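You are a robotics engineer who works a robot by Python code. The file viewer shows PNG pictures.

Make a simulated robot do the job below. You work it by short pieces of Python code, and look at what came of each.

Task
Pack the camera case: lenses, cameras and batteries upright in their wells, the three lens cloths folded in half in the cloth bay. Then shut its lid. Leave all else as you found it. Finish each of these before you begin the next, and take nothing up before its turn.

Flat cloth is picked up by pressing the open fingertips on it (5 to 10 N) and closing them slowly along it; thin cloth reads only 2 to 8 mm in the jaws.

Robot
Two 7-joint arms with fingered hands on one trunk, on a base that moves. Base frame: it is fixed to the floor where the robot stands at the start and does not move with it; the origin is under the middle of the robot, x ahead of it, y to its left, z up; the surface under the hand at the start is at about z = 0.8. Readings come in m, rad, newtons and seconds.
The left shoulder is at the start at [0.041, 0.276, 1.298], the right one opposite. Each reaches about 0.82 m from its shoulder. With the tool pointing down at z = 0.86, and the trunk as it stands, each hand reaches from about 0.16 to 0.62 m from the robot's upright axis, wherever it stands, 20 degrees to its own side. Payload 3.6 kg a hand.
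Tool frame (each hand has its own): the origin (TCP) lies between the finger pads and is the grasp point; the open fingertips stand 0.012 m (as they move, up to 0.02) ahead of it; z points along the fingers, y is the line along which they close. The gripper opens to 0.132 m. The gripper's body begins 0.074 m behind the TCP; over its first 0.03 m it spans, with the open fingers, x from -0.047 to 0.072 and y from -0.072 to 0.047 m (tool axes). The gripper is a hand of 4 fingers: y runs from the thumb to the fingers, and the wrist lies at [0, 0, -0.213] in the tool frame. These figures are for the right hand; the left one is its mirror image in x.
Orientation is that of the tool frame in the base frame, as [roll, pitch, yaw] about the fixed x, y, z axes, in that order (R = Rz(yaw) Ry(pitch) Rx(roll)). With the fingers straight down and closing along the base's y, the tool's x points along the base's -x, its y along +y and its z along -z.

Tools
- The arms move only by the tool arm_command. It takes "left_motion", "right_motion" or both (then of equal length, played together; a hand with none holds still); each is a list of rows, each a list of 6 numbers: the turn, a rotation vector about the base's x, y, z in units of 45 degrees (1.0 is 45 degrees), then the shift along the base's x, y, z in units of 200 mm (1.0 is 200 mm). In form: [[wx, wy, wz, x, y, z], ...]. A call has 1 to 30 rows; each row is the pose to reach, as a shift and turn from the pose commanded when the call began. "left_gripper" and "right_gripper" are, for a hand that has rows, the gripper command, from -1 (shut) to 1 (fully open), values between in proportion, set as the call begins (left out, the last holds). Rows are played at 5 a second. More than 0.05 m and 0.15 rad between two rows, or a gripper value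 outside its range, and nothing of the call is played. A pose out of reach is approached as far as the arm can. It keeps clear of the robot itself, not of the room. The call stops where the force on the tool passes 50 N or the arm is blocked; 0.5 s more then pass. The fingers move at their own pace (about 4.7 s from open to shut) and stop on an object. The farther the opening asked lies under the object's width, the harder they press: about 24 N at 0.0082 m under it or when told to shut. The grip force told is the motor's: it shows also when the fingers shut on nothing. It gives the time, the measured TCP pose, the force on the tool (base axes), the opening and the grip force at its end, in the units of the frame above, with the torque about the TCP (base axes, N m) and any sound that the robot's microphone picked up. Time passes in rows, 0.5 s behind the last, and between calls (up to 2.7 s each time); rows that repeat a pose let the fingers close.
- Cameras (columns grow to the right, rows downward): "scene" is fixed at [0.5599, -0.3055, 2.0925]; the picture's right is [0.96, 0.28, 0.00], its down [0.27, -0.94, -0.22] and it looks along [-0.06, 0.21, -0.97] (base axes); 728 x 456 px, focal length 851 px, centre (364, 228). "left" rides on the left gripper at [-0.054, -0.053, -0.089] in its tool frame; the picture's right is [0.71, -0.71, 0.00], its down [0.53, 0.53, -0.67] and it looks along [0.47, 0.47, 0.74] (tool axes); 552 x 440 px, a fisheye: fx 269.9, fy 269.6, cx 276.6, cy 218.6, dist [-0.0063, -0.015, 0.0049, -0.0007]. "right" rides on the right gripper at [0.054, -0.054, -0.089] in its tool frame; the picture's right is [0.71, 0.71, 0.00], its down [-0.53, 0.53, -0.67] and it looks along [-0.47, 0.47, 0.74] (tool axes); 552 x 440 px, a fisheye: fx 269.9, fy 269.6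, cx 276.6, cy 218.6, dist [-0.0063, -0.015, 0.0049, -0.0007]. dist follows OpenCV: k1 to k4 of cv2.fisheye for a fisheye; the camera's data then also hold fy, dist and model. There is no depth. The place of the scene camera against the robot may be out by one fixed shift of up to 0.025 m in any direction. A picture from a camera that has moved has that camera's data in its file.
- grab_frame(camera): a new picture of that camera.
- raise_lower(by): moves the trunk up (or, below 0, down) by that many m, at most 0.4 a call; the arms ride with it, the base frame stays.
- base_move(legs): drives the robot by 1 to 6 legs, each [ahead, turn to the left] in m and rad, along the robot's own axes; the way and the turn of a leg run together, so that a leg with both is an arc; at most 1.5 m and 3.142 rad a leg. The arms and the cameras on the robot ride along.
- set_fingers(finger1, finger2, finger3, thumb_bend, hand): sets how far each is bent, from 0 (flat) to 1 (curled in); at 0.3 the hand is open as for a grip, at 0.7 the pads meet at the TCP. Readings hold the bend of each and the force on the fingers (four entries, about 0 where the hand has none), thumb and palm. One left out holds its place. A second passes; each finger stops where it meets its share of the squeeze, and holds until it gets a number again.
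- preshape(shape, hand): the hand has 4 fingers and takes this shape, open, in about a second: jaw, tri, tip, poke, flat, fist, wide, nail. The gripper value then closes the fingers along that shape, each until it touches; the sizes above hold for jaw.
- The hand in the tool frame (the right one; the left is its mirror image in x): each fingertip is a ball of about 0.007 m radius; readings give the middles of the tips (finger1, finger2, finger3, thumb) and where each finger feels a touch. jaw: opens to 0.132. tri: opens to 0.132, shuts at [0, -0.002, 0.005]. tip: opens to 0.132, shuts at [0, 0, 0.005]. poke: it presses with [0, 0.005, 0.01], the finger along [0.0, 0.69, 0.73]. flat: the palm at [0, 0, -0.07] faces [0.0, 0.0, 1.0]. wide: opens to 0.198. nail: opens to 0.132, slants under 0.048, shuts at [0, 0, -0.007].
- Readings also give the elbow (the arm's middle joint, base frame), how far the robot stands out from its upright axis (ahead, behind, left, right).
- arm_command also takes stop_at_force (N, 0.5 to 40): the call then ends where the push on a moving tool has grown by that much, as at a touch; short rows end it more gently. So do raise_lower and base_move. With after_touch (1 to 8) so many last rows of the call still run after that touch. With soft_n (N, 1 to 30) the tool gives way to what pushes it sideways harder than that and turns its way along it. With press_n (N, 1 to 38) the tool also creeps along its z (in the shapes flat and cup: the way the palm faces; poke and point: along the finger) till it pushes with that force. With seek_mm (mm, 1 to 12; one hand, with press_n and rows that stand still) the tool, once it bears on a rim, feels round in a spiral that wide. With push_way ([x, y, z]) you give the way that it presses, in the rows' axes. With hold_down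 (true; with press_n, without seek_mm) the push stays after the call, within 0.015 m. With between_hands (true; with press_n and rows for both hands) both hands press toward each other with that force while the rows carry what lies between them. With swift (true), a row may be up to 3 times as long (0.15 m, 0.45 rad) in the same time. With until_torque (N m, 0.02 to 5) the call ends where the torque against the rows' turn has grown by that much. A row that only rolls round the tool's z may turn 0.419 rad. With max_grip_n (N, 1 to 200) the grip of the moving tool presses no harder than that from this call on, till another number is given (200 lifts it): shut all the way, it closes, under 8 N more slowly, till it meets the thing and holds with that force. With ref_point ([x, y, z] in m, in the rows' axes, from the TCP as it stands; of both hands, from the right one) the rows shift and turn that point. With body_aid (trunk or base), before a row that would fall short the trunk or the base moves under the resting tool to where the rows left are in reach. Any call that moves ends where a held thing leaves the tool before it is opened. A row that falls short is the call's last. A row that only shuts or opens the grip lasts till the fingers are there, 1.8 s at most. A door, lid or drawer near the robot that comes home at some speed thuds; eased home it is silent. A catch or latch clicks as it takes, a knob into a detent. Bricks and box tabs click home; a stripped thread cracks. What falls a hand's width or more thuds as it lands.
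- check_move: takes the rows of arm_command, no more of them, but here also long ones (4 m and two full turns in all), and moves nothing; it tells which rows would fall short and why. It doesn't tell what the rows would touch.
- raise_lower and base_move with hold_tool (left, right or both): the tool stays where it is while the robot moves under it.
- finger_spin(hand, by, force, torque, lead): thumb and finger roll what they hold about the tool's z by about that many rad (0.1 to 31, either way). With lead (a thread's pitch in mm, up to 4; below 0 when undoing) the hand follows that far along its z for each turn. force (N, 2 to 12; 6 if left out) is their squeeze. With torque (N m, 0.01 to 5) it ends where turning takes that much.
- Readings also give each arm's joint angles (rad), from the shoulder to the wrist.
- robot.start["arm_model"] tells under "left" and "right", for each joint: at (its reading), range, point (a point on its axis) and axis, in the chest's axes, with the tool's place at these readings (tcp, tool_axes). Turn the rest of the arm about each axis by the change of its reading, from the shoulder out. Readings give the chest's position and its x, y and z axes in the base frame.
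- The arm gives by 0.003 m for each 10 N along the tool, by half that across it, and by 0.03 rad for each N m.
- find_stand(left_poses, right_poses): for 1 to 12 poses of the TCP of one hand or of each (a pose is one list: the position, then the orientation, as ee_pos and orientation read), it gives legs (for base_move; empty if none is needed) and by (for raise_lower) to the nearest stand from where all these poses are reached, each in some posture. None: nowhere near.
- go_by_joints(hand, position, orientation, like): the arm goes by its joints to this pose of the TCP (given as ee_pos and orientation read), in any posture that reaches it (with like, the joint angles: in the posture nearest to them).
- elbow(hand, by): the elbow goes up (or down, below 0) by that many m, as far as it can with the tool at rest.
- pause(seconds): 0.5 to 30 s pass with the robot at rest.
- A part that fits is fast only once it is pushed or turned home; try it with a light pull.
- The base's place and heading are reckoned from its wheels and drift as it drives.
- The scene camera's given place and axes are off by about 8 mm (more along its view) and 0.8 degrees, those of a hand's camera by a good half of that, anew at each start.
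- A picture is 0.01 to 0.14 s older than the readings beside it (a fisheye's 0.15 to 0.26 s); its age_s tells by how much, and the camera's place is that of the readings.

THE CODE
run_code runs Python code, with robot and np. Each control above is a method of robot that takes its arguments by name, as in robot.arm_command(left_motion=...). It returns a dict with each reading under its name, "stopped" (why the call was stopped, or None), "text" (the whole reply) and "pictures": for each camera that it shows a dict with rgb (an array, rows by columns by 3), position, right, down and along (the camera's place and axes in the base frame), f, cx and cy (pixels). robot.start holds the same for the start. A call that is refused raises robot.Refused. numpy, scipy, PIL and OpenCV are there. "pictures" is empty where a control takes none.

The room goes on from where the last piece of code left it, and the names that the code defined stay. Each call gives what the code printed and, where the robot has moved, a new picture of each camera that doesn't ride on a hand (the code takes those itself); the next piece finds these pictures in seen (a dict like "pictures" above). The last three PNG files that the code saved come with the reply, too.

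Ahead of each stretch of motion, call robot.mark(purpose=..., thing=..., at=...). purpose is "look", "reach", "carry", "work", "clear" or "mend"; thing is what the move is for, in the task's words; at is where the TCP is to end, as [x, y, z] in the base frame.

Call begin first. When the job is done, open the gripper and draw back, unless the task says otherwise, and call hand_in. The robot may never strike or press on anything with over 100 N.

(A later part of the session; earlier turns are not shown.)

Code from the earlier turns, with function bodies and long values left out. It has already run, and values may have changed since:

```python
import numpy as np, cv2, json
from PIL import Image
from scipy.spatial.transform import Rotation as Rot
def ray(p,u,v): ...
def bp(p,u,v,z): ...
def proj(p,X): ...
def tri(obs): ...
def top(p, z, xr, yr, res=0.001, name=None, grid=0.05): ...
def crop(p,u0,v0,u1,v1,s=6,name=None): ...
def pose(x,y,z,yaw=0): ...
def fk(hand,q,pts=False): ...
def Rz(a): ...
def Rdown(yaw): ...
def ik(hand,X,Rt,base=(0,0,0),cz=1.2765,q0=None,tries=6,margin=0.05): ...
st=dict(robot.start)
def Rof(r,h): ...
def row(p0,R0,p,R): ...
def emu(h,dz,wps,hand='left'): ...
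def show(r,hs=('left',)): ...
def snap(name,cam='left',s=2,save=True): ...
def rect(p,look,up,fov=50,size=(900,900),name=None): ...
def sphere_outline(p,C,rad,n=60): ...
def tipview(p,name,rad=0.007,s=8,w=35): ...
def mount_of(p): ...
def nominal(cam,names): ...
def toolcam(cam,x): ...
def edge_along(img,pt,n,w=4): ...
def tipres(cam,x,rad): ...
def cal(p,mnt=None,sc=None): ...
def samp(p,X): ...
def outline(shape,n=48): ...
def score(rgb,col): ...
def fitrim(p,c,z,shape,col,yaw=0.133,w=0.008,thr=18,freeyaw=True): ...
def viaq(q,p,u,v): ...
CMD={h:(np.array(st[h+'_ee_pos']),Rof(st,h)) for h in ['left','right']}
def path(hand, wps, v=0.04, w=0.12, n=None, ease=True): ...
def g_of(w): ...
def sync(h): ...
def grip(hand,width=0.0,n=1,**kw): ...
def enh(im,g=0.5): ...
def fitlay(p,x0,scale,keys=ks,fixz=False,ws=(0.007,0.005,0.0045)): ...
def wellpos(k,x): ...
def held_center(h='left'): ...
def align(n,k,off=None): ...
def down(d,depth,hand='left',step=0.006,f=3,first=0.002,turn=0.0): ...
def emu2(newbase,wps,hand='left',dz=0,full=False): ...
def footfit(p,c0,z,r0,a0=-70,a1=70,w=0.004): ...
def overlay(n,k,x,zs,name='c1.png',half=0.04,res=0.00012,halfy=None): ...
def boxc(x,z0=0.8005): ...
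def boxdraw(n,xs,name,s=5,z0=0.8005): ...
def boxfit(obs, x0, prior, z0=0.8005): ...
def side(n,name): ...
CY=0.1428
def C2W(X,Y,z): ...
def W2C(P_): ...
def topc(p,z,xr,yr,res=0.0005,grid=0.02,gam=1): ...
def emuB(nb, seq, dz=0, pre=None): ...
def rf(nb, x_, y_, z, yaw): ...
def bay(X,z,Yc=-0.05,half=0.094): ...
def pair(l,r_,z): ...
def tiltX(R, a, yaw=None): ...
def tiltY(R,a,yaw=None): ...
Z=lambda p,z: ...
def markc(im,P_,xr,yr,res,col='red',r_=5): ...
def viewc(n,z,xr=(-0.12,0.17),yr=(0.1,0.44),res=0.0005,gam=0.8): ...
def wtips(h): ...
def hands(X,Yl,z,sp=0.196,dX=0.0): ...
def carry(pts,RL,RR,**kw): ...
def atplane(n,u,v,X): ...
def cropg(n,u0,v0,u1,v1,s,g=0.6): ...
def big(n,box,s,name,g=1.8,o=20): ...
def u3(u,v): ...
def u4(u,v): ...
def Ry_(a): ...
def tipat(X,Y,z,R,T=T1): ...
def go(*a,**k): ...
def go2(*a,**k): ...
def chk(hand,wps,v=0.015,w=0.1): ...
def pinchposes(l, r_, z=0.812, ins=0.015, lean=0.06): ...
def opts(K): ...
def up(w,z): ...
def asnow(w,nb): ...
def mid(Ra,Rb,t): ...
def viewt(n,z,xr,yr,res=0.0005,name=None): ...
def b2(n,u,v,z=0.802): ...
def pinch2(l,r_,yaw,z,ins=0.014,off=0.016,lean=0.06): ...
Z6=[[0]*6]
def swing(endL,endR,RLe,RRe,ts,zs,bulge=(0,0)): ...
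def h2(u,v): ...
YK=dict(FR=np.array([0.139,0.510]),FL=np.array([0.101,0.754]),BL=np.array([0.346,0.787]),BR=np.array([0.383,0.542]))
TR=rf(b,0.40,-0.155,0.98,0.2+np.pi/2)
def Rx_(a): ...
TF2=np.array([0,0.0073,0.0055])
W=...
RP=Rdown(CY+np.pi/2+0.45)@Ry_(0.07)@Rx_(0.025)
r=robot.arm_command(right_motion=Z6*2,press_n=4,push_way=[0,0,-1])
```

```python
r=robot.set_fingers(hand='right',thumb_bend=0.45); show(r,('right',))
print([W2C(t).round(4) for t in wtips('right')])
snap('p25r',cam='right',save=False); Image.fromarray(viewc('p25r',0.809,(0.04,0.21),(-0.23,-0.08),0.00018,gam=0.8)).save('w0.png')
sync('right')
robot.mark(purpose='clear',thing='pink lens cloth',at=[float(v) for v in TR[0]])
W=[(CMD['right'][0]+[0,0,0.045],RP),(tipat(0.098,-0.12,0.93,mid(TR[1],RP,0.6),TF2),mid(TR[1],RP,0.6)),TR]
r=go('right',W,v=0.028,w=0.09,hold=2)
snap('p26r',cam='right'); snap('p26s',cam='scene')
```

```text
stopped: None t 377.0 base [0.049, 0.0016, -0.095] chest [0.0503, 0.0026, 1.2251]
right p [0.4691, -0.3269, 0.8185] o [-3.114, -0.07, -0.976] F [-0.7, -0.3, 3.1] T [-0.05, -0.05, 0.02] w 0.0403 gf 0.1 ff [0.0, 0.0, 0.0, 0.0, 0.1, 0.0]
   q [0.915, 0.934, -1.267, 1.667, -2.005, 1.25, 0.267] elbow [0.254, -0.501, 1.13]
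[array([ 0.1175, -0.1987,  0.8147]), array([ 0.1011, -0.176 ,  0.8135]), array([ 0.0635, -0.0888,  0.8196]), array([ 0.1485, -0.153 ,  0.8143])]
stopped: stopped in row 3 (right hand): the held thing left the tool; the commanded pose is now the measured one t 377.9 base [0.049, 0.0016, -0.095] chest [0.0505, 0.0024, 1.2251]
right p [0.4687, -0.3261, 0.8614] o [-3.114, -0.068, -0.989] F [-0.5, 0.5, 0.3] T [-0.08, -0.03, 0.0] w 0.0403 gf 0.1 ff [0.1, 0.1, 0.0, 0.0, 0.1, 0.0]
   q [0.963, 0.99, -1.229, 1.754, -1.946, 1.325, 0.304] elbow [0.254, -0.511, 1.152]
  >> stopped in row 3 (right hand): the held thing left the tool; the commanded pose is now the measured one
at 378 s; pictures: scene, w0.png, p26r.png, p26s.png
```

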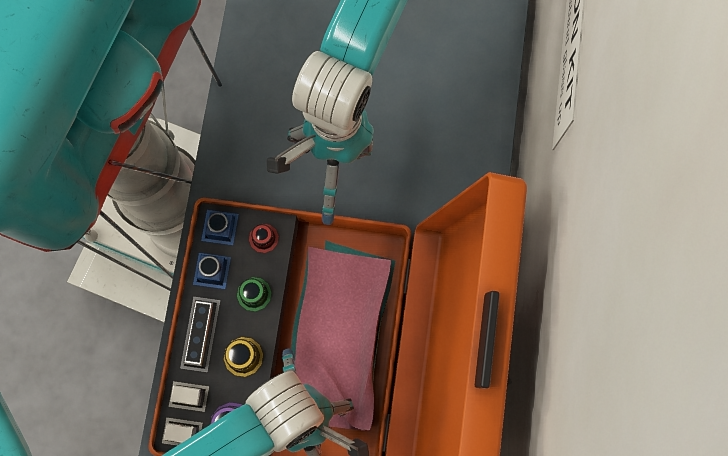

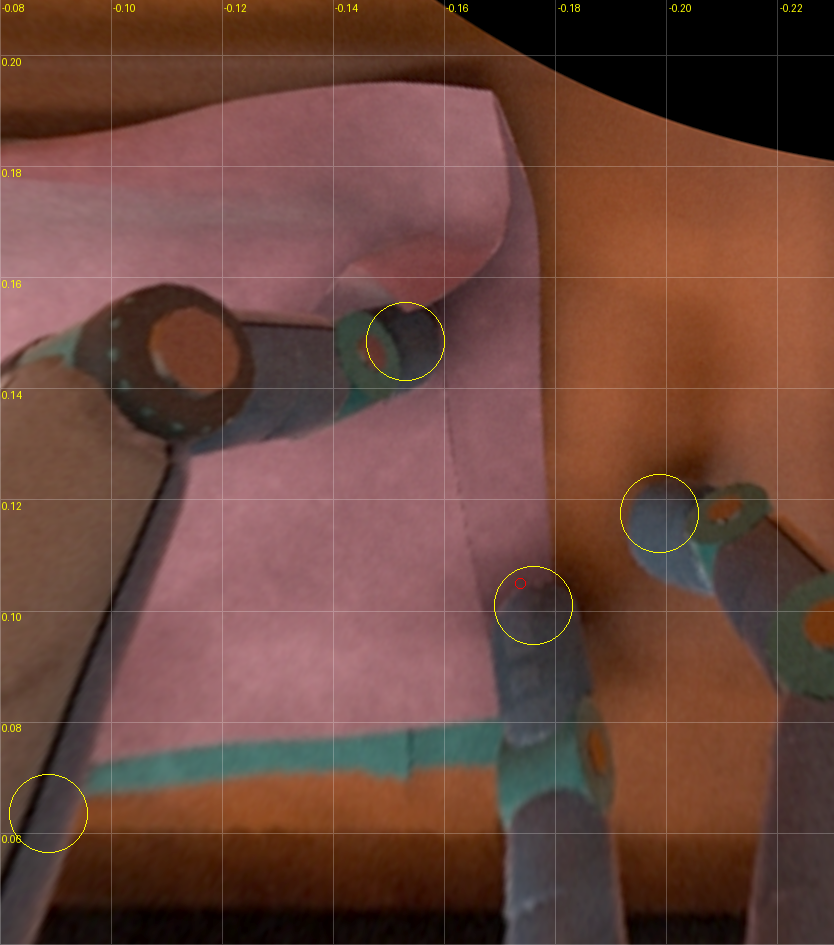

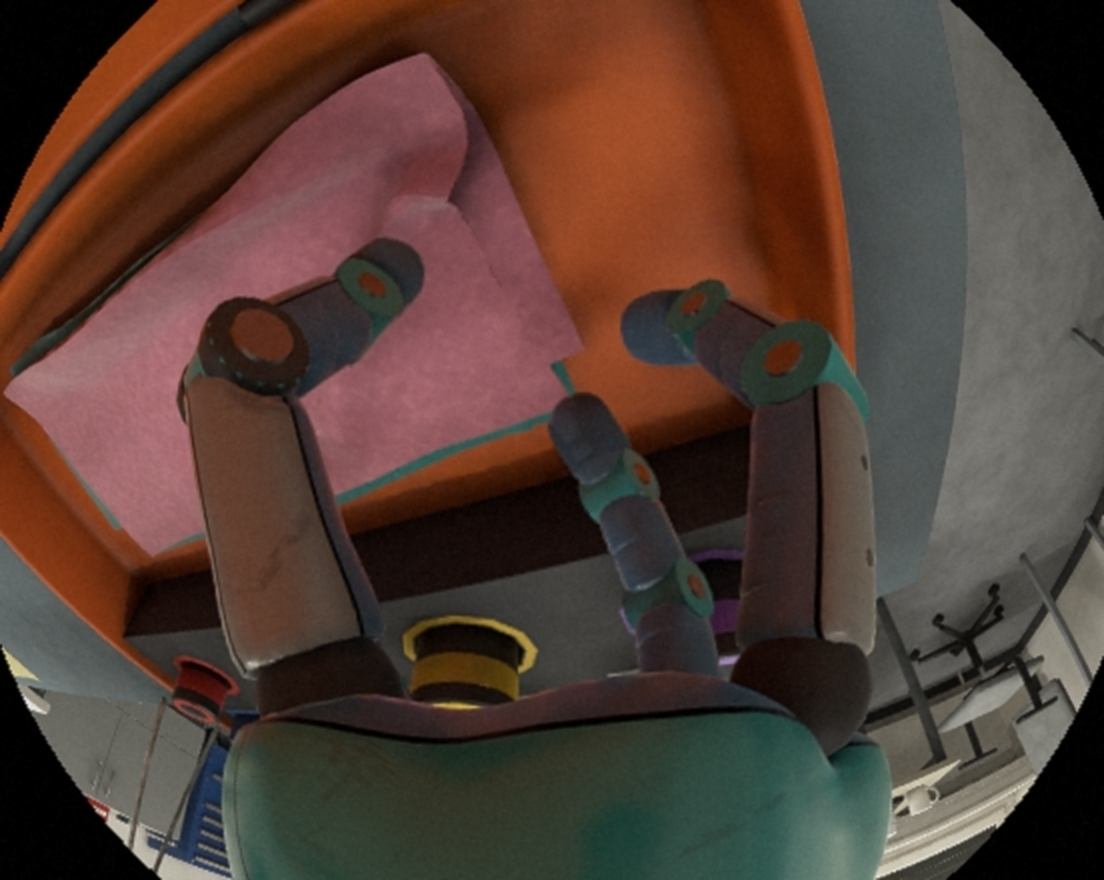

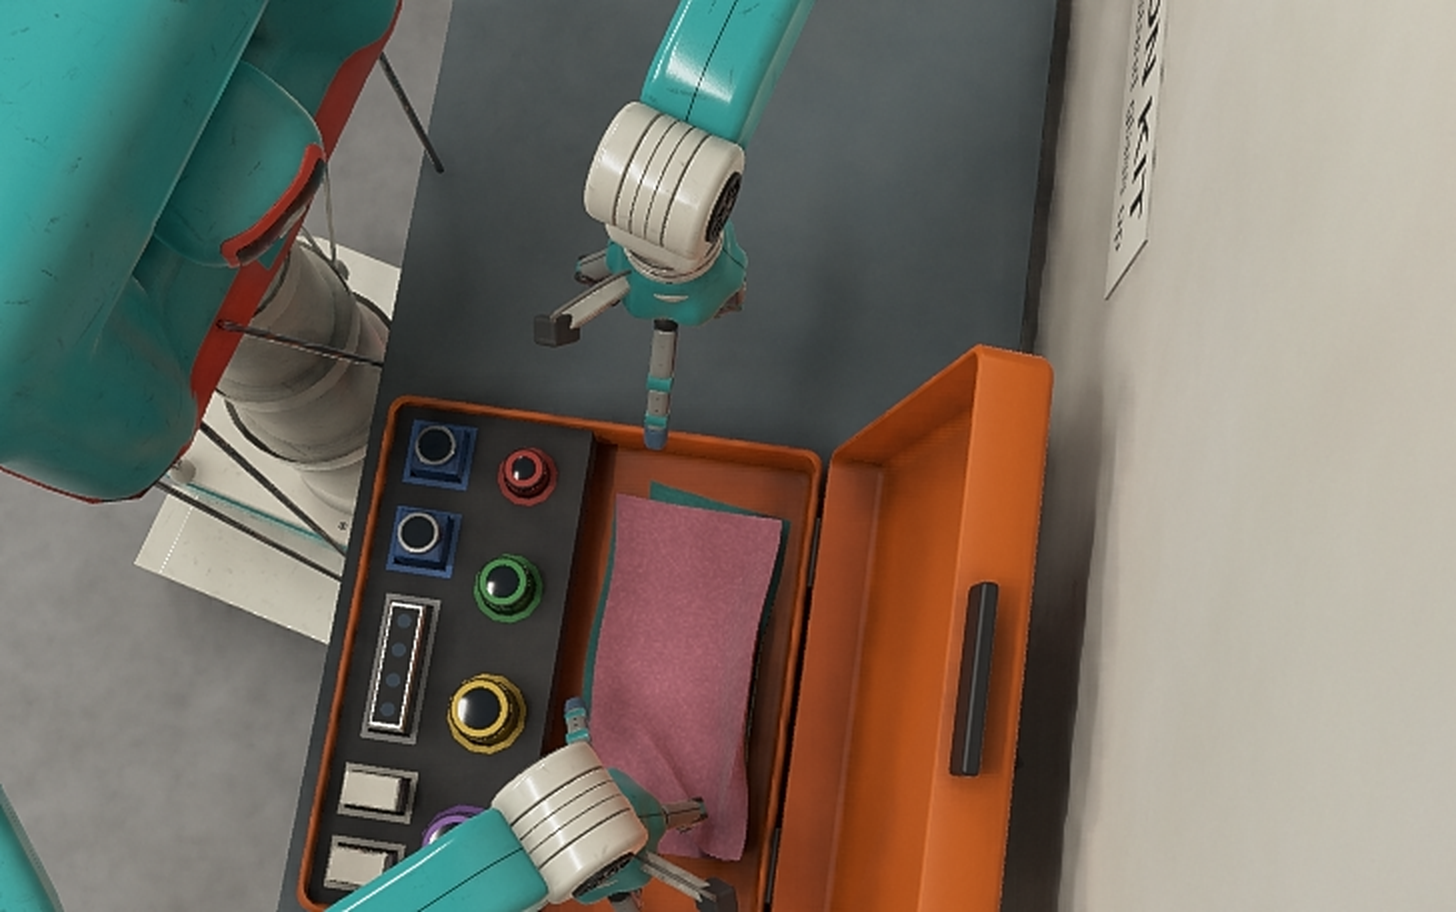

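```python
snap('p27r',cam='right',save=False)
Image.fromarray(viewc('p27r',0.809,(0.04,0.21),(-0.23,-0.05),0.00018,gam=0.8)).save('w0.png')
big('p27r',(150,15,310,225),5,'v2.png',g=1.8,o=20)
```

```text
at 378 s; pictures: w0.png, v2.png
```

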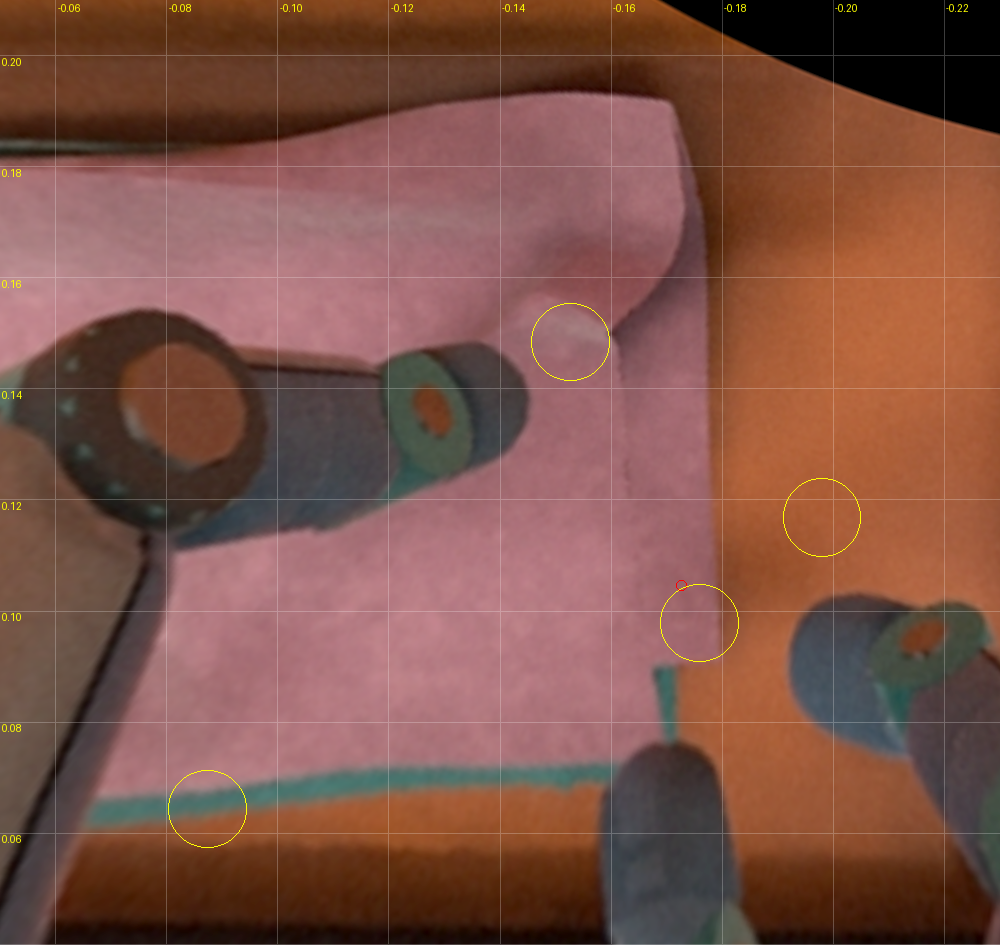

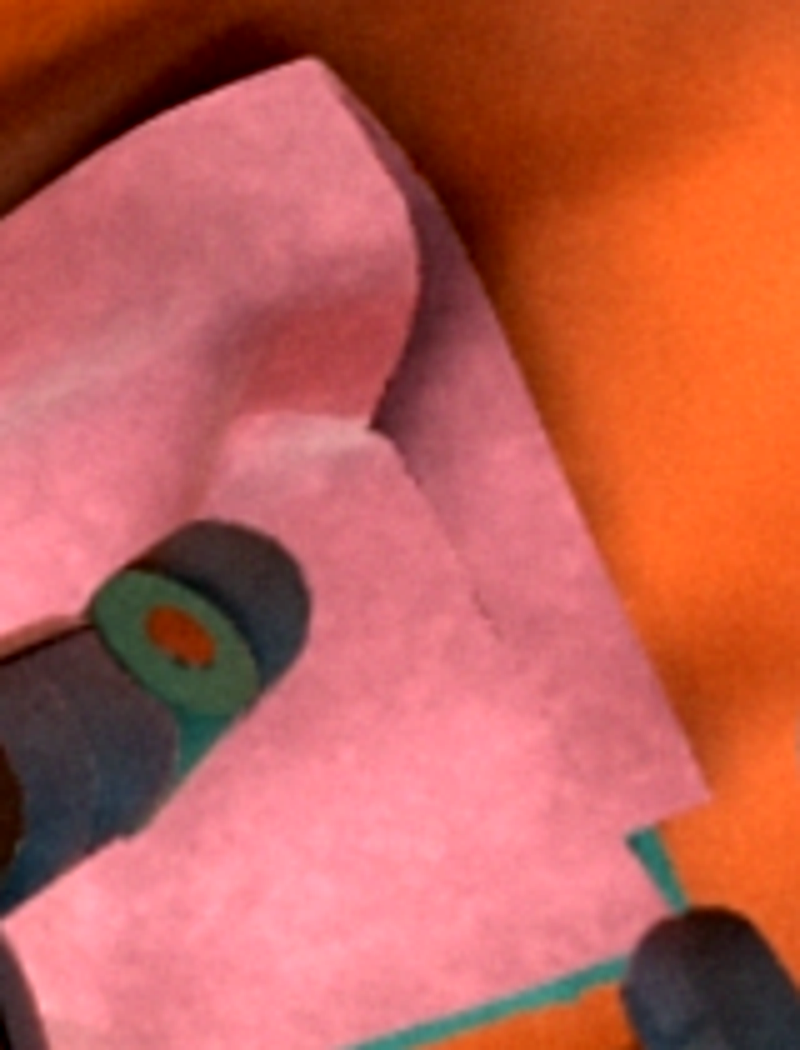

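```python
robot.mark(purpose='reach',thing='yellow lens cloth',at=[0.352,0.646,0.812])
W=[(tipat(0.098,-0.125,0.935,mid(TR[1],RP,0.6),TF2),mid(TR[1],RP,0.6)),TR]
r=go('right',W,v=0.035,w=0.11)
r=robot.set_fingers(hand='right',finger1=0.18); show(r,('left','right'))
def simbase(b,legs,n=20):
    b=np.array(b,float); out=[b.copy()]
    for d,a_ in legs:
        c=np.array([0.044,0.009 if a_>0 else -0.02])
        for k in range(n):
            ax=b[:2]+Rz(b[2])[:2,:2]@c; h=b[2]+a_/n/2
            ax=ax+d/n*np.array([np.cos(h),np.sin(h)]); b[2]+=a_/n; b[:2]=ax-Rz(b[2])[:2,:2]@c; out.append(b.copy())
    return np.array(out)
def lidd(P): # distance to the open lid, as a slab in the case frame
    q=W2C(P); th=np.radians(12); u=np.array([np.sin(th),np.cos(th)]); nn=np.array([np.cos(th),-np.sin(th)]); d=np.array([q[0]-0.213,q[2]-0.85])
    s,t=d@u,d@nn
    return np.linalg.norm([max(0,-s,s-0.335),max(0,-t,t-0.06),max(0,q[1]-0.131,-0.245-q[1])])
def bodypts():
    b=np.array(st['robot x, y, heading']); P=[]
    for h in ('left','right'):
        p=np.array(st[h+'_ee_pos']); R=Rof(st,h); e=np.array(st[h+'_elbow']); w=p+R@[0,0,-0.213]
        P+=[(e,0.07),((e+w)/2,0.045),(w,0.055),(p+R@[0,0,-0.09],0.055),(p+R@[0.054*(1 if h=='right' else -1),-0.054,-0.089],0.025)]+[(t,0.025) for t in wtips(h)]
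    return [(Rz(-b[2])@(p-[b[0],b[1],0]),r_) for p,r_ in P]
def sweep(legs):
    T=simbase(st['robot x, y, heading'],legs); B=bodypts()
    dl=min(lidd(Rz(b[2])@p+[b[0],b[1],0])-r_ for b in T for p,r_ in B)
    dw=min((0.683-0.1435*q[1]-q[0])*0.99-r_ for b in T for p,r_ in B for q in [Rz(b[2])@p+[b[0],b[1],0]])
    de=min((0.185-0.1435*b[1]-b[0])*0.99 for b in T)
    print(legs,'end',T[-1].round(3),'lid %.3f wall %.3f edge %.3f'%(dl,dw,de),'min x %.3f'%T[:,0].min())
for legs in ([[-0.12,0.5],[0.05,1.2],[0.25,-0.35]],[[-0.10,0.3],[0,1.3],[0.28,-0.25]],[[-0.14,0.6],[0.0,0.9],[0.31,-0.15]],[[-0.16,0.5],[0.06,1.0],[0.25,-0.15]],[[-0.18,0.3],[0.34,1.3]],[[-0.2,0.7],[0.38,0.7]],[[-0.15,0.4],[0,0.9],[0.3,0.05]]): sweep(legs)
```

```text
stopped: None t 379.9 base [0.049, 0.0016, -0.095] chest [0.0506, 0.0026, 1.2251]
right p [0.4325, -0.1902, 0.9796] o [-3.14, -0.002, -1.464] F [-0.5, 0.7, 0.2] T [-0.1, -0.03, 0.03] w 0.0403 gf 0.2 ff [0.0, 0.0, 0.0, 0.0, 0.0, 0.0]
   q [1.173, 0.798, -1.103, 1.96, -1.752, 1.646, 1.145] elbow [0.3141, -0.4539, 1.178]
stopped: None t 381.2 base [0.049, 0.0016, -0.095] chest [0.0506, 0.0025, 1.2251]
left p [0.4132, 0.0274, 0.9798] o [3.136, -0.005, 1.682] F [-0.2, 0.1, -0.1] T [-0.04, -0.03, 0.0] w 0.0911 gf 0.1 ff [0.0, 0.0, 0.1, 0.0, 0.0, 0.0]
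   q [1.508, 0.6, -1.442, 1.937, -1.621, 1.403, -1.299] elbow [0.428, 0.3109, 1.2459]
right p [0.4326, -0.1907, 0.9802] o [-3.141, 0.0, -1.462] F [-0.6, 0.6, 0.1] T [-0.09, -0.04, 0.02] w 0.0716 gf 0.0 ff [0.1, 0.0, 0.1, 0.1, 0.0, 0.1]
   q [1.173, 0.799, -1.101, 1.96, -1.751, 1.646, 1.141] elbow [0.3128, -0.4541, 1.178]
[[-0.12, 0.5], [0.05, 1.2], [0.25, -0.35]] end [0.033 0.239 1.255] lid 0.025 wall 0.020 edge 0.117 min x -0.061
[[-0.1, 0.3], [0, 1.3], [0.28, -0.25]] end [0.043 0.238 1.255] lid 0.026 wall 0.010 edge 0.106 min x -0.047
[[-0.14, 0.6], [0.0, 0.9], [0.31, -0.15]] end [0.028 0.239 1.255] lid 0.061 wall 0.024 edge 0.121 min x -0.076
[[-0.16, 0.5], [0.06, 1.0], [0.25, -0.15]] end [0.028 0.229 1.255] lid 0.055 wall 0.026 edge 0.123 min x -0.100
[[-0.18, 0.3], [0.34, 1.3]] end [0.128 0.191 1.505] lid -0.029 wall -0.039 edge 0.029 min x -0.127
[[-0.2, 0.7], [0.38, 0.7]] end [0.116 0.216 1.305] lid -0.001 wall -0.054 edge 0.037 min x -0.127
[[-0.15, 0.4], [0, 0.9], [0.3, 0.05]] end [0.041 0.229 1.255] lid 0.074 wall 0.014 edge 0.110 min x -0.094
at 381 s; pictures: scene
```

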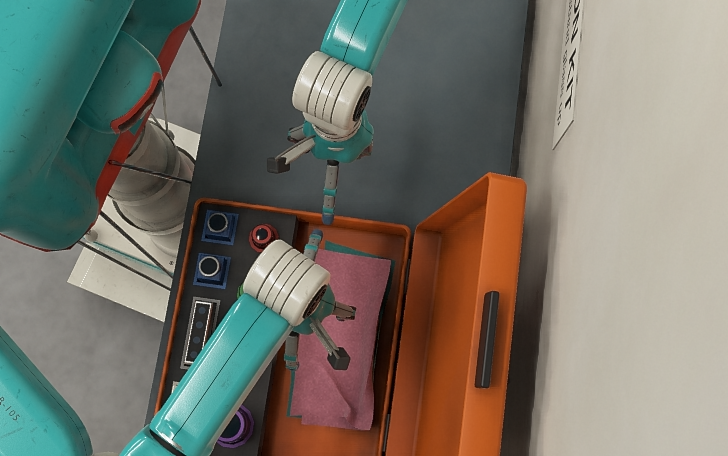

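```python
for legs in ([[-0.17,0.6],[0,1.0],[0.32,-0.25]],[[-0.16,0.6],[0,1.05],[0.32,-0.3]],[[-0.18,0.6],[0.05,1.05],[0.28,-0.3]],[[-0.19,0.5],[0,0.95],[0.33,-0.1]],[[-0.2,0.45],[0,0.9],[0.33,0.0]]): sweep(legs)
wl,wr,yawY=pinchposes(*opts(YK)['B'],lean=0.0)
for nb in [(-0.02,0.24,1.255),(-0.04,0.22,1.255),(-0.02,0.21,1.3),(-0.04,0.26,1.2)]:
    print(nb,emuB(nb,[(up(wl,0.95),up(wr,0.95)),(up(wl,0.805),up(wr,0.805)),(up(wl,1.02),up(wr,1.02))])[:200])
```

```text
[[-0.17, 0.6], [0, 1.0], [0.32, -0.25]] end [-0.014  0.248  1.255] lid 0.076 wall 0.065 edge 0.134 min x -0.104
[[-0.16, 0.6], [0, 1.05], [0.32, -0.3]] end [-0.012  0.253  1.255] lid 0.076 wall 0.062 edge 0.134 min x -0.095
[[-0.18, 0.6], [0.05, 1.05], [0.28, -0.3]] end [-0.013  0.25   1.255] lid 0.076 wall 0.064 edge 0.134 min x -0.114
[[-0.19, 0.5], [0, 0.95], [0.33, -0.1]] end [-0.01   0.254  1.255] lid 0.076 wall 0.060 edge 0.134 min x -0.129
[[-0.2, 0.45], [0, 0.9], [0.33, 0.0]] end [-0.006  0.25   1.255] lid 0.076 wall 0.056 edge 0.134 min x -0.141
(-0.02, 0.24, 1.255) ok
(-0.04, 0.22, 1.255) ok
(-0.02, 0.21, 1.3) ok
(-0.04, 0.26, 1.2) ok
at 381 s; pictures: scene
```

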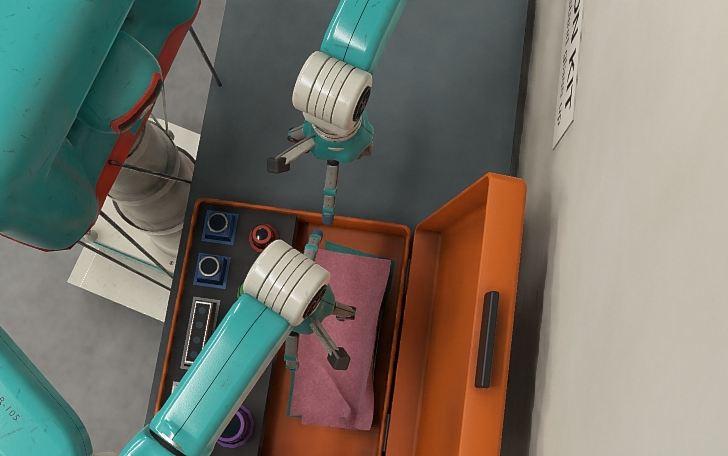

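```python
ims=[np.array(top(cal(n),0.0,(-1.2,0.4),(-0.9,1.1),0.004,grid=0.2)) for n in ('p10r','c0r','p1r','R1')]
Image.fromarray(np.vstack([np.hstack(ims[:2]),np.hstack(ims[2:])])).save('w0.png')
```

```text
at 381 s; pictures: w0.png
```

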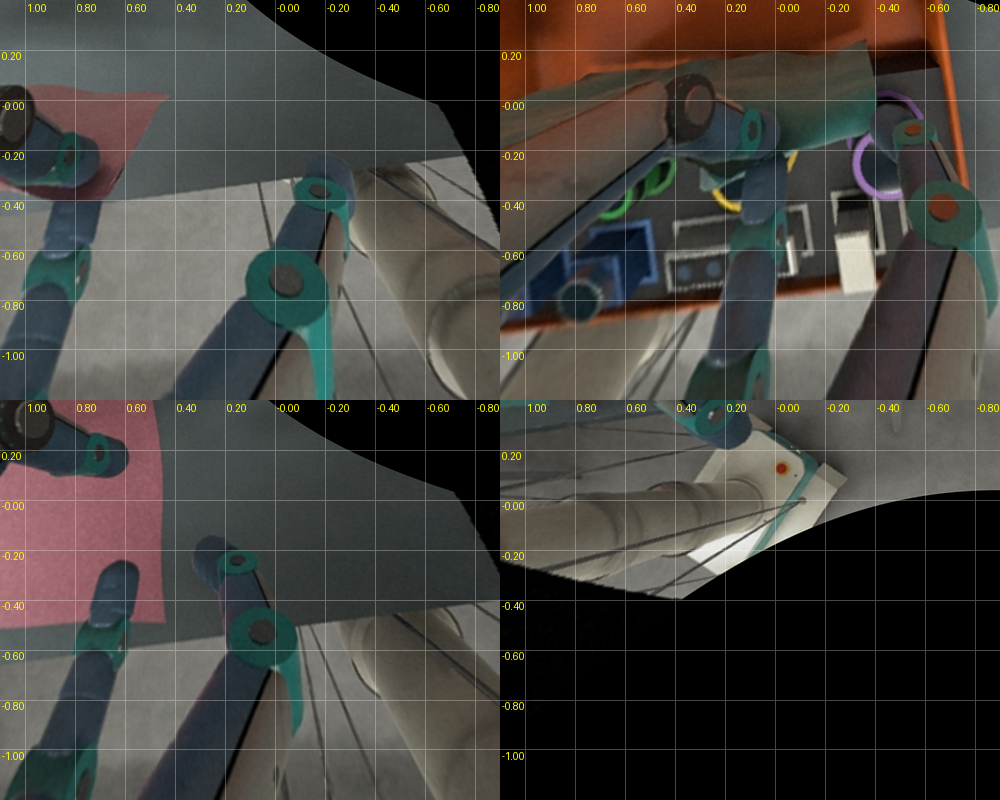

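```python
r=robot.base_move(legs=[[-0.17,0.6],[0,1.0],[0.31,-0.25]]); show(r,('left','right')); sync('left'); sync('right')
r=robot.pause(seconds=0.5); show(r,())
snap('y0s',cam='scene',save=False); snap('y0l',cam='left'); snap('y0r',cam='right')
```

```text
stopped: None t 388.1 base [-0.0117, 0.2572, 1.216] chest [-0.0102, 0.2608, 1.2251]
left p [0.0573, 0.6177, 0.9799] o [3.134, -0.005, 2.995] F [-0.4, -0.3, -0.3] T [0.03, -0.06, 0.0] w 0.0911 gf 0.1 ff [0.1, 0.0, 0.1, 0.1, 0.0, 0.0]
   q [1.506, 0.604, -1.442, 1.941, -1.621, 1.403, -1.297] elbow [-0.2129, 0.705, 1.2462]
right p [0.2731, 0.5814, 0.9802] o [-3.138, -0.001, -0.157] F [-0.9, -0.3, 0.1] T [0.01, -0.12, 0.01] w 0.0825 gf 0.0 ff [0.1, 0.1, 0.0, 0.0, 0.1, 0.0]
   q [1.173, 0.796, -1.103, 1.958, -1.752, 1.646, 1.152] elbow [0.4977, 0.3998, 1.1781]
stopped: None t 388.6 base [-0.0127, 0.2615, 1.215] chest [-0.008, 0.265, 1.2252]
at 389 s; pictures: scene, y0l.png, y0r.png
```

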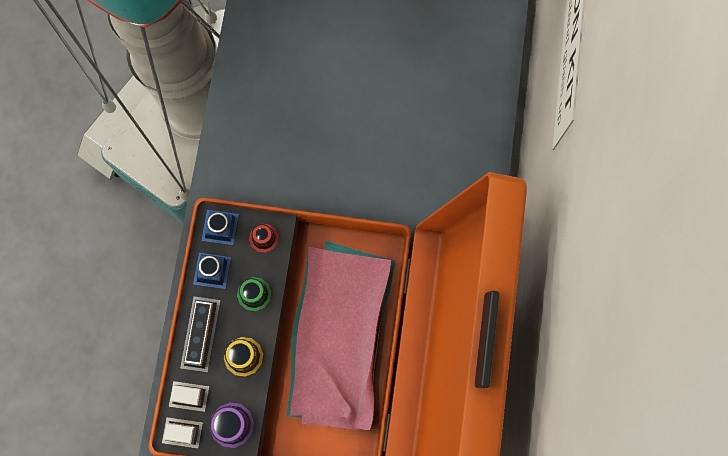

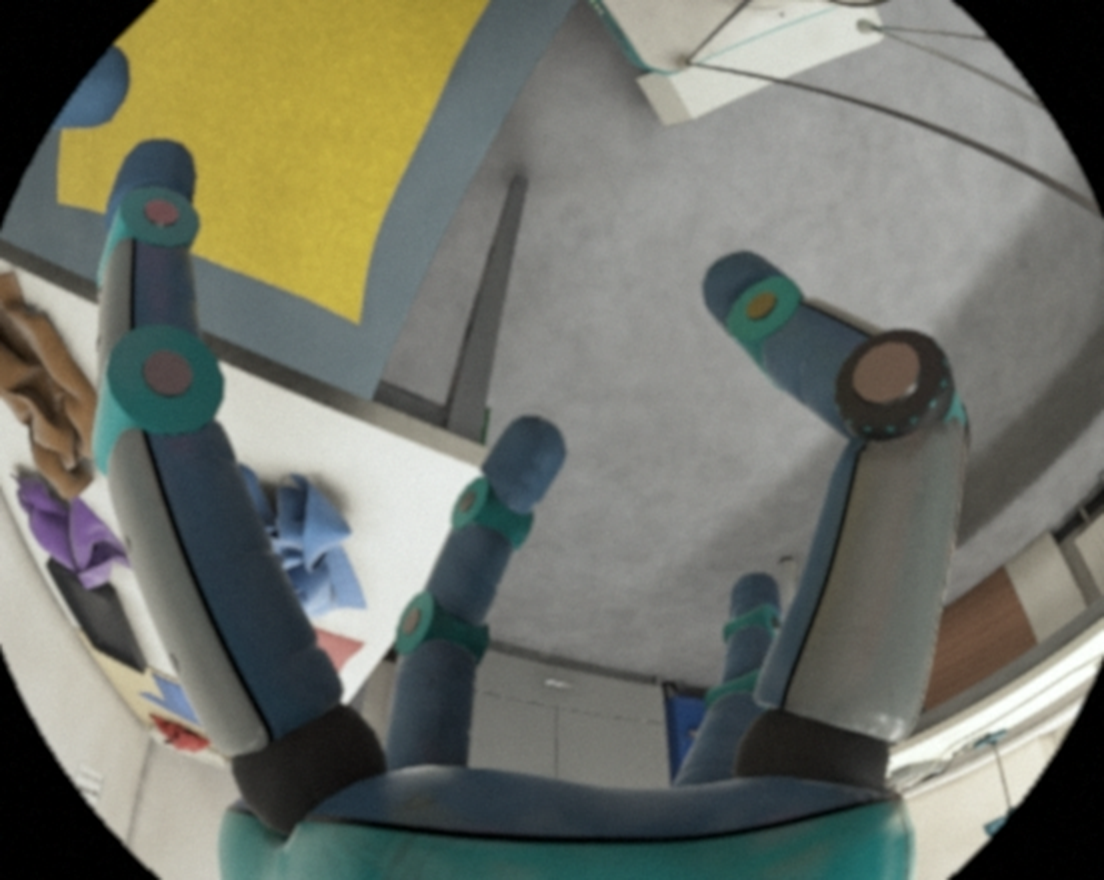

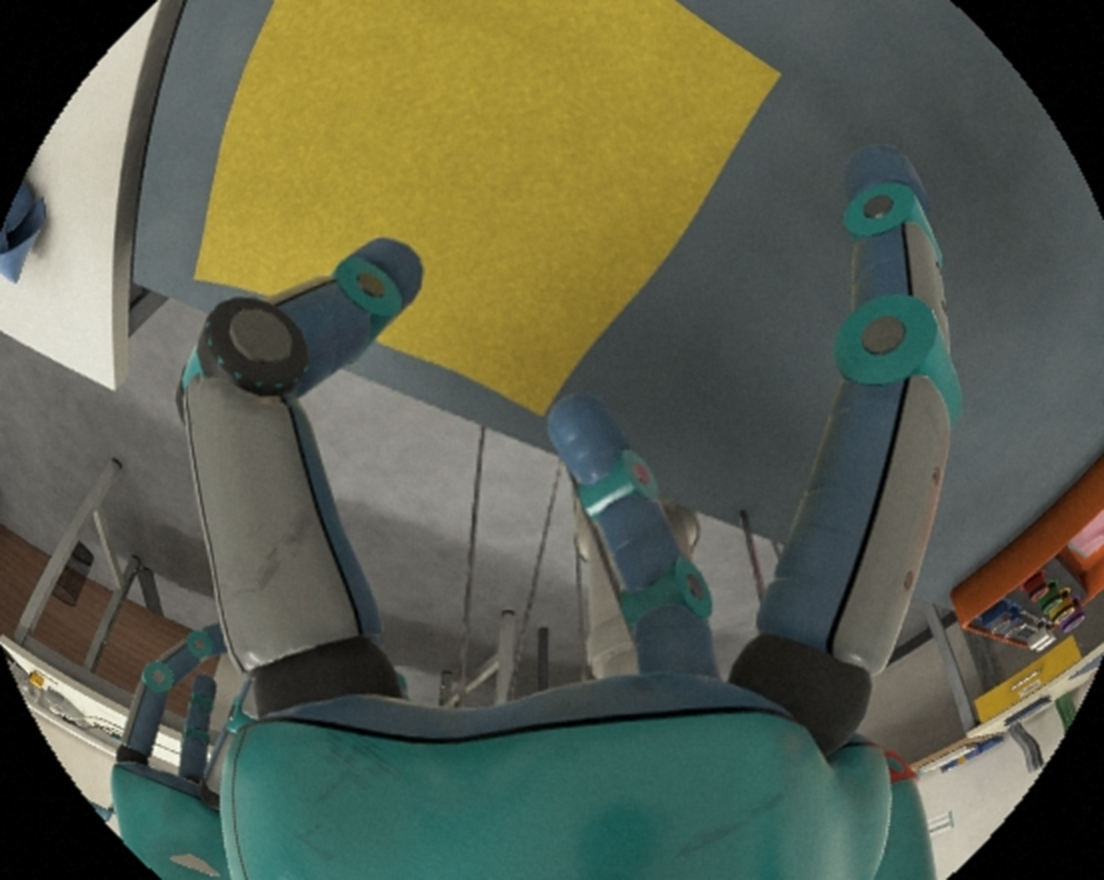

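```python
sync('left'); sync('right')
print('right cam: BR',b2('y0r',781,74),'FR',b2('y0r',543,416),'FL',b2('y0r',195,279)); print('left cam: FL',b2('y0l',360,324),'BL',b2('y0l',57,203))
wl,wr,yawY=pinchposes(*opts(YK)['B'],lean=0.0)
r=go2([up(wl,0.89)],[up(wr,0.89)],v=0.03,hold=3)
snap('y1l',cam='left'); snap('y1r',cam='right')
```

```text
right cam: BR [0.4003 0.5395] FR [0.1542 0.5056] FL [0.1194 0.747 ]
left cam: FL [0.1074 0.744 ] BL [0.3485 0.7753]
stopped: None t 390.8 base [-0.0095, 0.2583, 1.215] chest [-0.0093, 0.2615, 1.2251]
left p [0.1316, 0.6473, 0.8906] o [-3.14, -0.002, -3.014] F [-0.5, -0.3, -0.2] T [0.02, -0.08, 0.0] w 0.0911 gf 0.1 ff [0.1, 0.0, 0.0, 0.0, 0.0, 0.0]
   q [1.401, 0.326, -1.515, 1.48, -1.714, 1.307, -1.215] elbow [-0.1452, 0.6811, 1.1849]
right p [0.3509, 0.6435, 0.8903] o [3.14, -0.005, 0.129] F [-0.8, -0.4, 0.2] T [0.03, -0.1, 0.01] w 0.0825 gf 0.1 ff [0.1, 0.1, 0.0, 0.0, 0.0, 0.0]
   q [1.094, 0.761, -1.196, 1.548, -1.847, 1.447, 0.499] elbow [0.4932, 0.3951, 1.149]
left tips [[-0.0939, 0.0003, -0.0074], [-0.0001, 0.0072, 0.0052], [0.0853, 0.0004, -0.0013], [0.0001, -0.0478, 0.0051]] [0.08, 0.7, 0.18, 0.45]
right tips [[0.085, 0.0011, -0.0013], [-0.0004, 0.0077, 0.0056], [-0.0941, 0.0, -0.0077], [0.0002, -0.048, 0.0056]] [0.18, 0.7, 0.08, 0.45]
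at 391 s; pictures: scene, y1l.png, y1r.png
```

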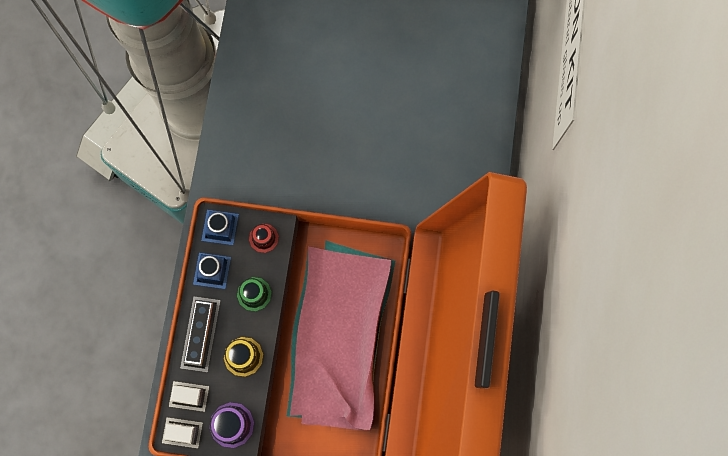

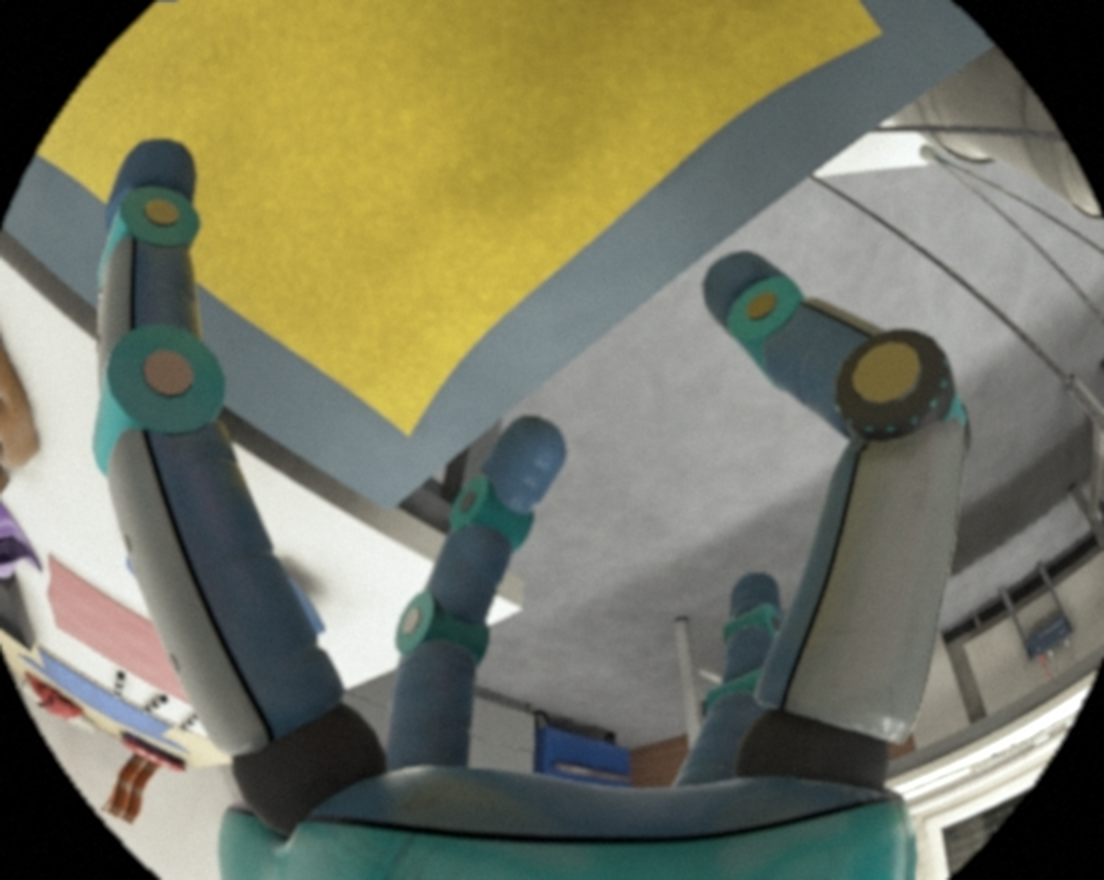

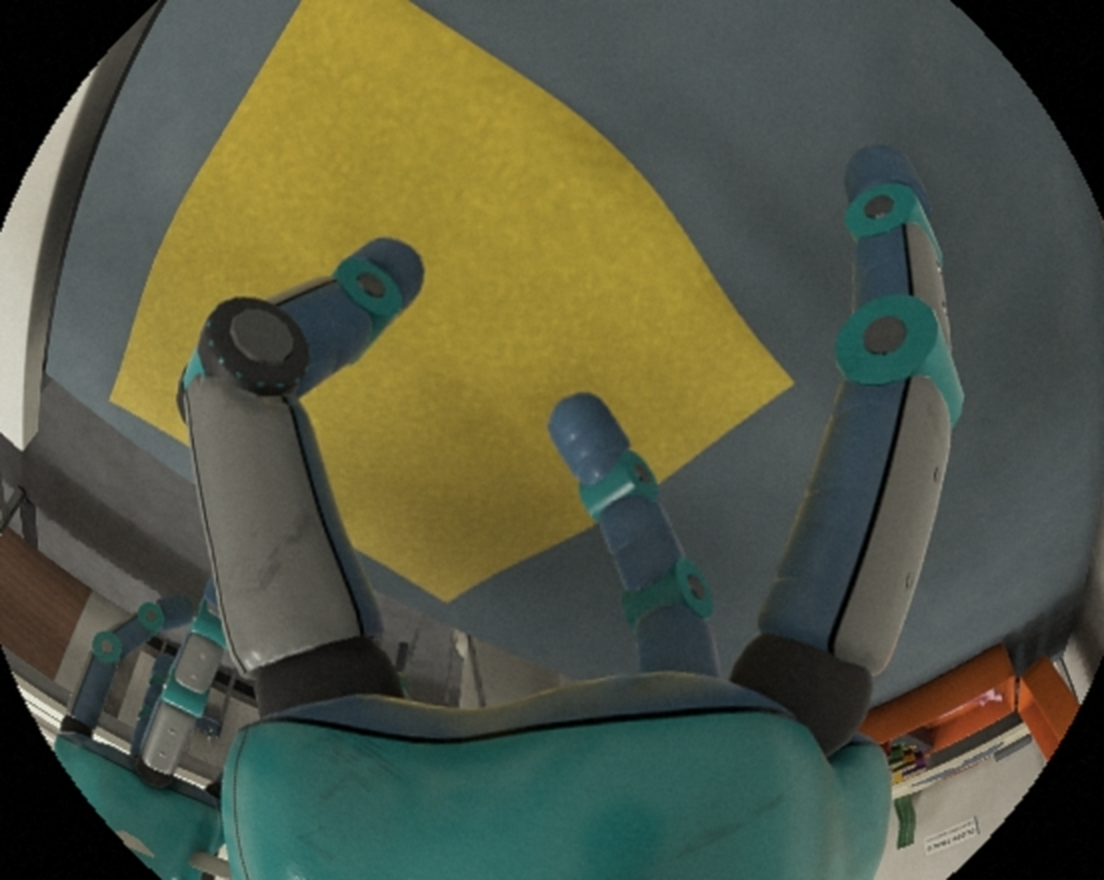

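```python
r=robot.grab_frame(camera='scene')
for z in (0.802,0.800):
    print(z,'right cam: BR',b2('y1r',795,383,z),'FR',b2('y1r',449,602,z),'FL',b2('y1r',109,400,z),'| left cam: FL',b2('y1l',409,437,z),'FR',b2('y1l',883,35,z))
viewt('y1l',0.800,(0.05,0.3),(0.47,0.83),0.00035,'w0.png'); viewt('y1r',0.801,(0.1,0.44),(0.47,0.83),0.00035,'w1.png')
```

```text
0.802 right cam: BR [0.4037 0.5375] FR [0.1598 0.506 ] FL [0.127  0.7477] | left cam: FL [0.1108 0.7444] FR [0.1444 0.5037]
0.8 right cam: BR [0.4037 0.5357] FR [0.1572 0.5038] FL [0.124  0.7482] | left cam: FL [0.1099 0.7461] FR [0.1438 0.5026]
at 391 s; pictures: w0.png, w1.png
```

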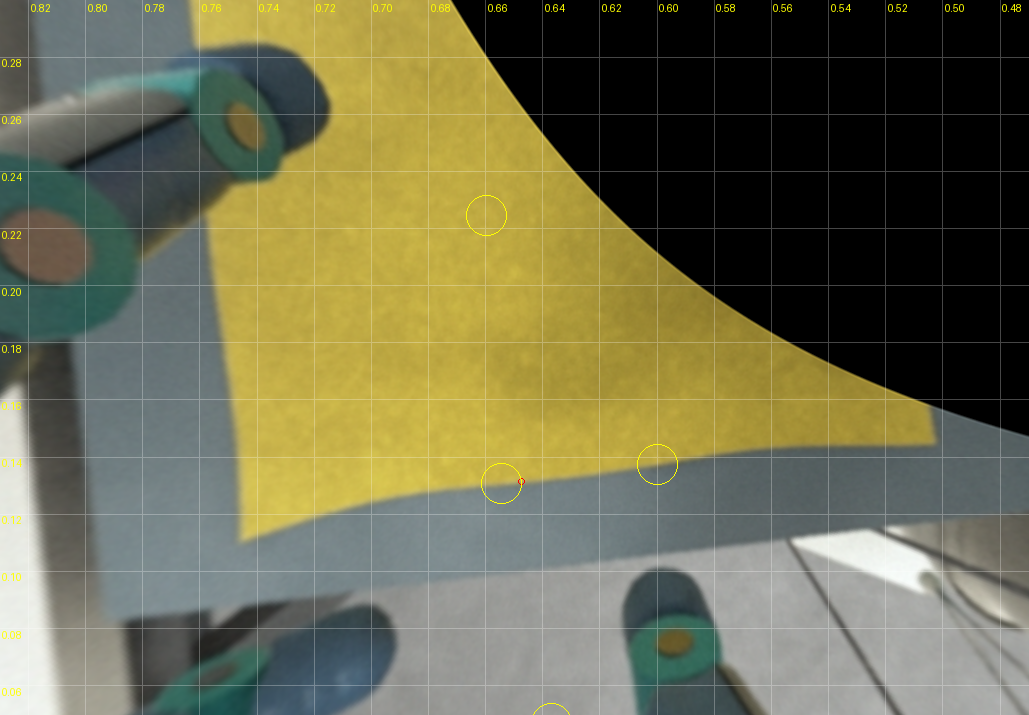

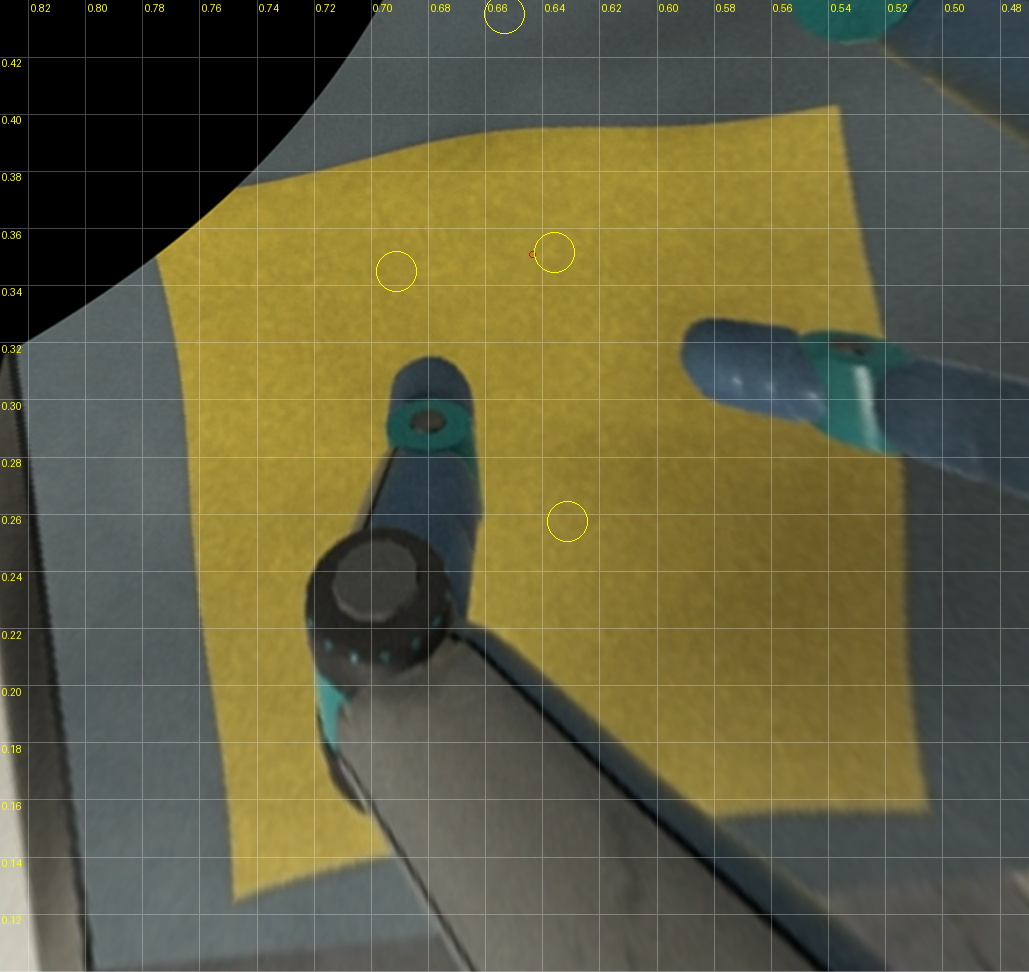

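```python
yl,yr_=1.70,1.69
RLy=tiltY(Rdown(yl-np.pi/2),0.02,yl); RRy=tiltY(Rdown(yr_+np.pi/2),-0.025,yr_)
pl=np.array([0.147,0.6376,0.8165]); pr=np.array([0.3795,0.635,0.818])
r=go2([(Z(pl,0.84),RLy),(pl,RLy)],[(Z(pr,0.84),RRy),(pr,RRy)],v=0.018,hold=2)
T0={h:(np.array(st[h+'_ft_force']),np.array(st[h+'_ft_torque'])) for h in ('left','right')}
snap('y2l',cam='left',save=False); snap('y2r',cam='right',save=False)
viewt('y2l',0.800,(0.08,0.26),(0.48,0.78),0.0003,'w0.png'); viewt('y2r',0.801,(0.25,0.43),(0.5,0.8),0.0003,'w1.png')
```

```text
stopped: None t 392.7 base [-0.0095, 0.2582, 1.215] chest [-0.0093, 0.2614, 1.2251]
left p [0.1462, 0.6349, 0.8169] o [-3.12, -0.001, -3.014] F [-0.3, -0.4, -0.1] T [0.05, -0.06, 0.02] w 0.0911 gf 0.1 ff [0.0, 0.1, 0.0, 0.0, 0.1, 0.1]
   q [1.295, 0.194, -1.585, 1.286, -1.775, 1.208, -1.272] elbow [-0.1231, 0.6581, 1.1391]
right p [0.3782, 0.632, 0.818] o [-3.116, 0.0, 0.119] F [-0.9, -0.4, 0.4] T [0.03, -0.13, 0.01] w 0.0825 gf 0.0 ff [0.2, 0.0, 0.0, 0.0, 0.0, 0.1]
   q [0.974, 0.759, -1.234, 1.459, -1.932, 1.285, 0.419] elbow [0.496, 0.3738, 1.1169]
left tips [[-0.0939, 0.0003, -0.0074], [-0.0001, 0.0072, 0.0052], [0.0853, 0.0004, -0.0013], [0.0001, -0.0478, 0.0051]] [0.08, 0.7, 0.18, 0.45]
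right tips [[0.085, 0.0011, -0.0013], [-0.0004, 0.0077, 0.0056], [-0.0941, 0.0, -0.0077], [0.0002, -0.048, 0.0056]] [0.18, 0.7, 0.08, 0.45]
at 393 s; pictures: scene, w0.png, w1.png
```

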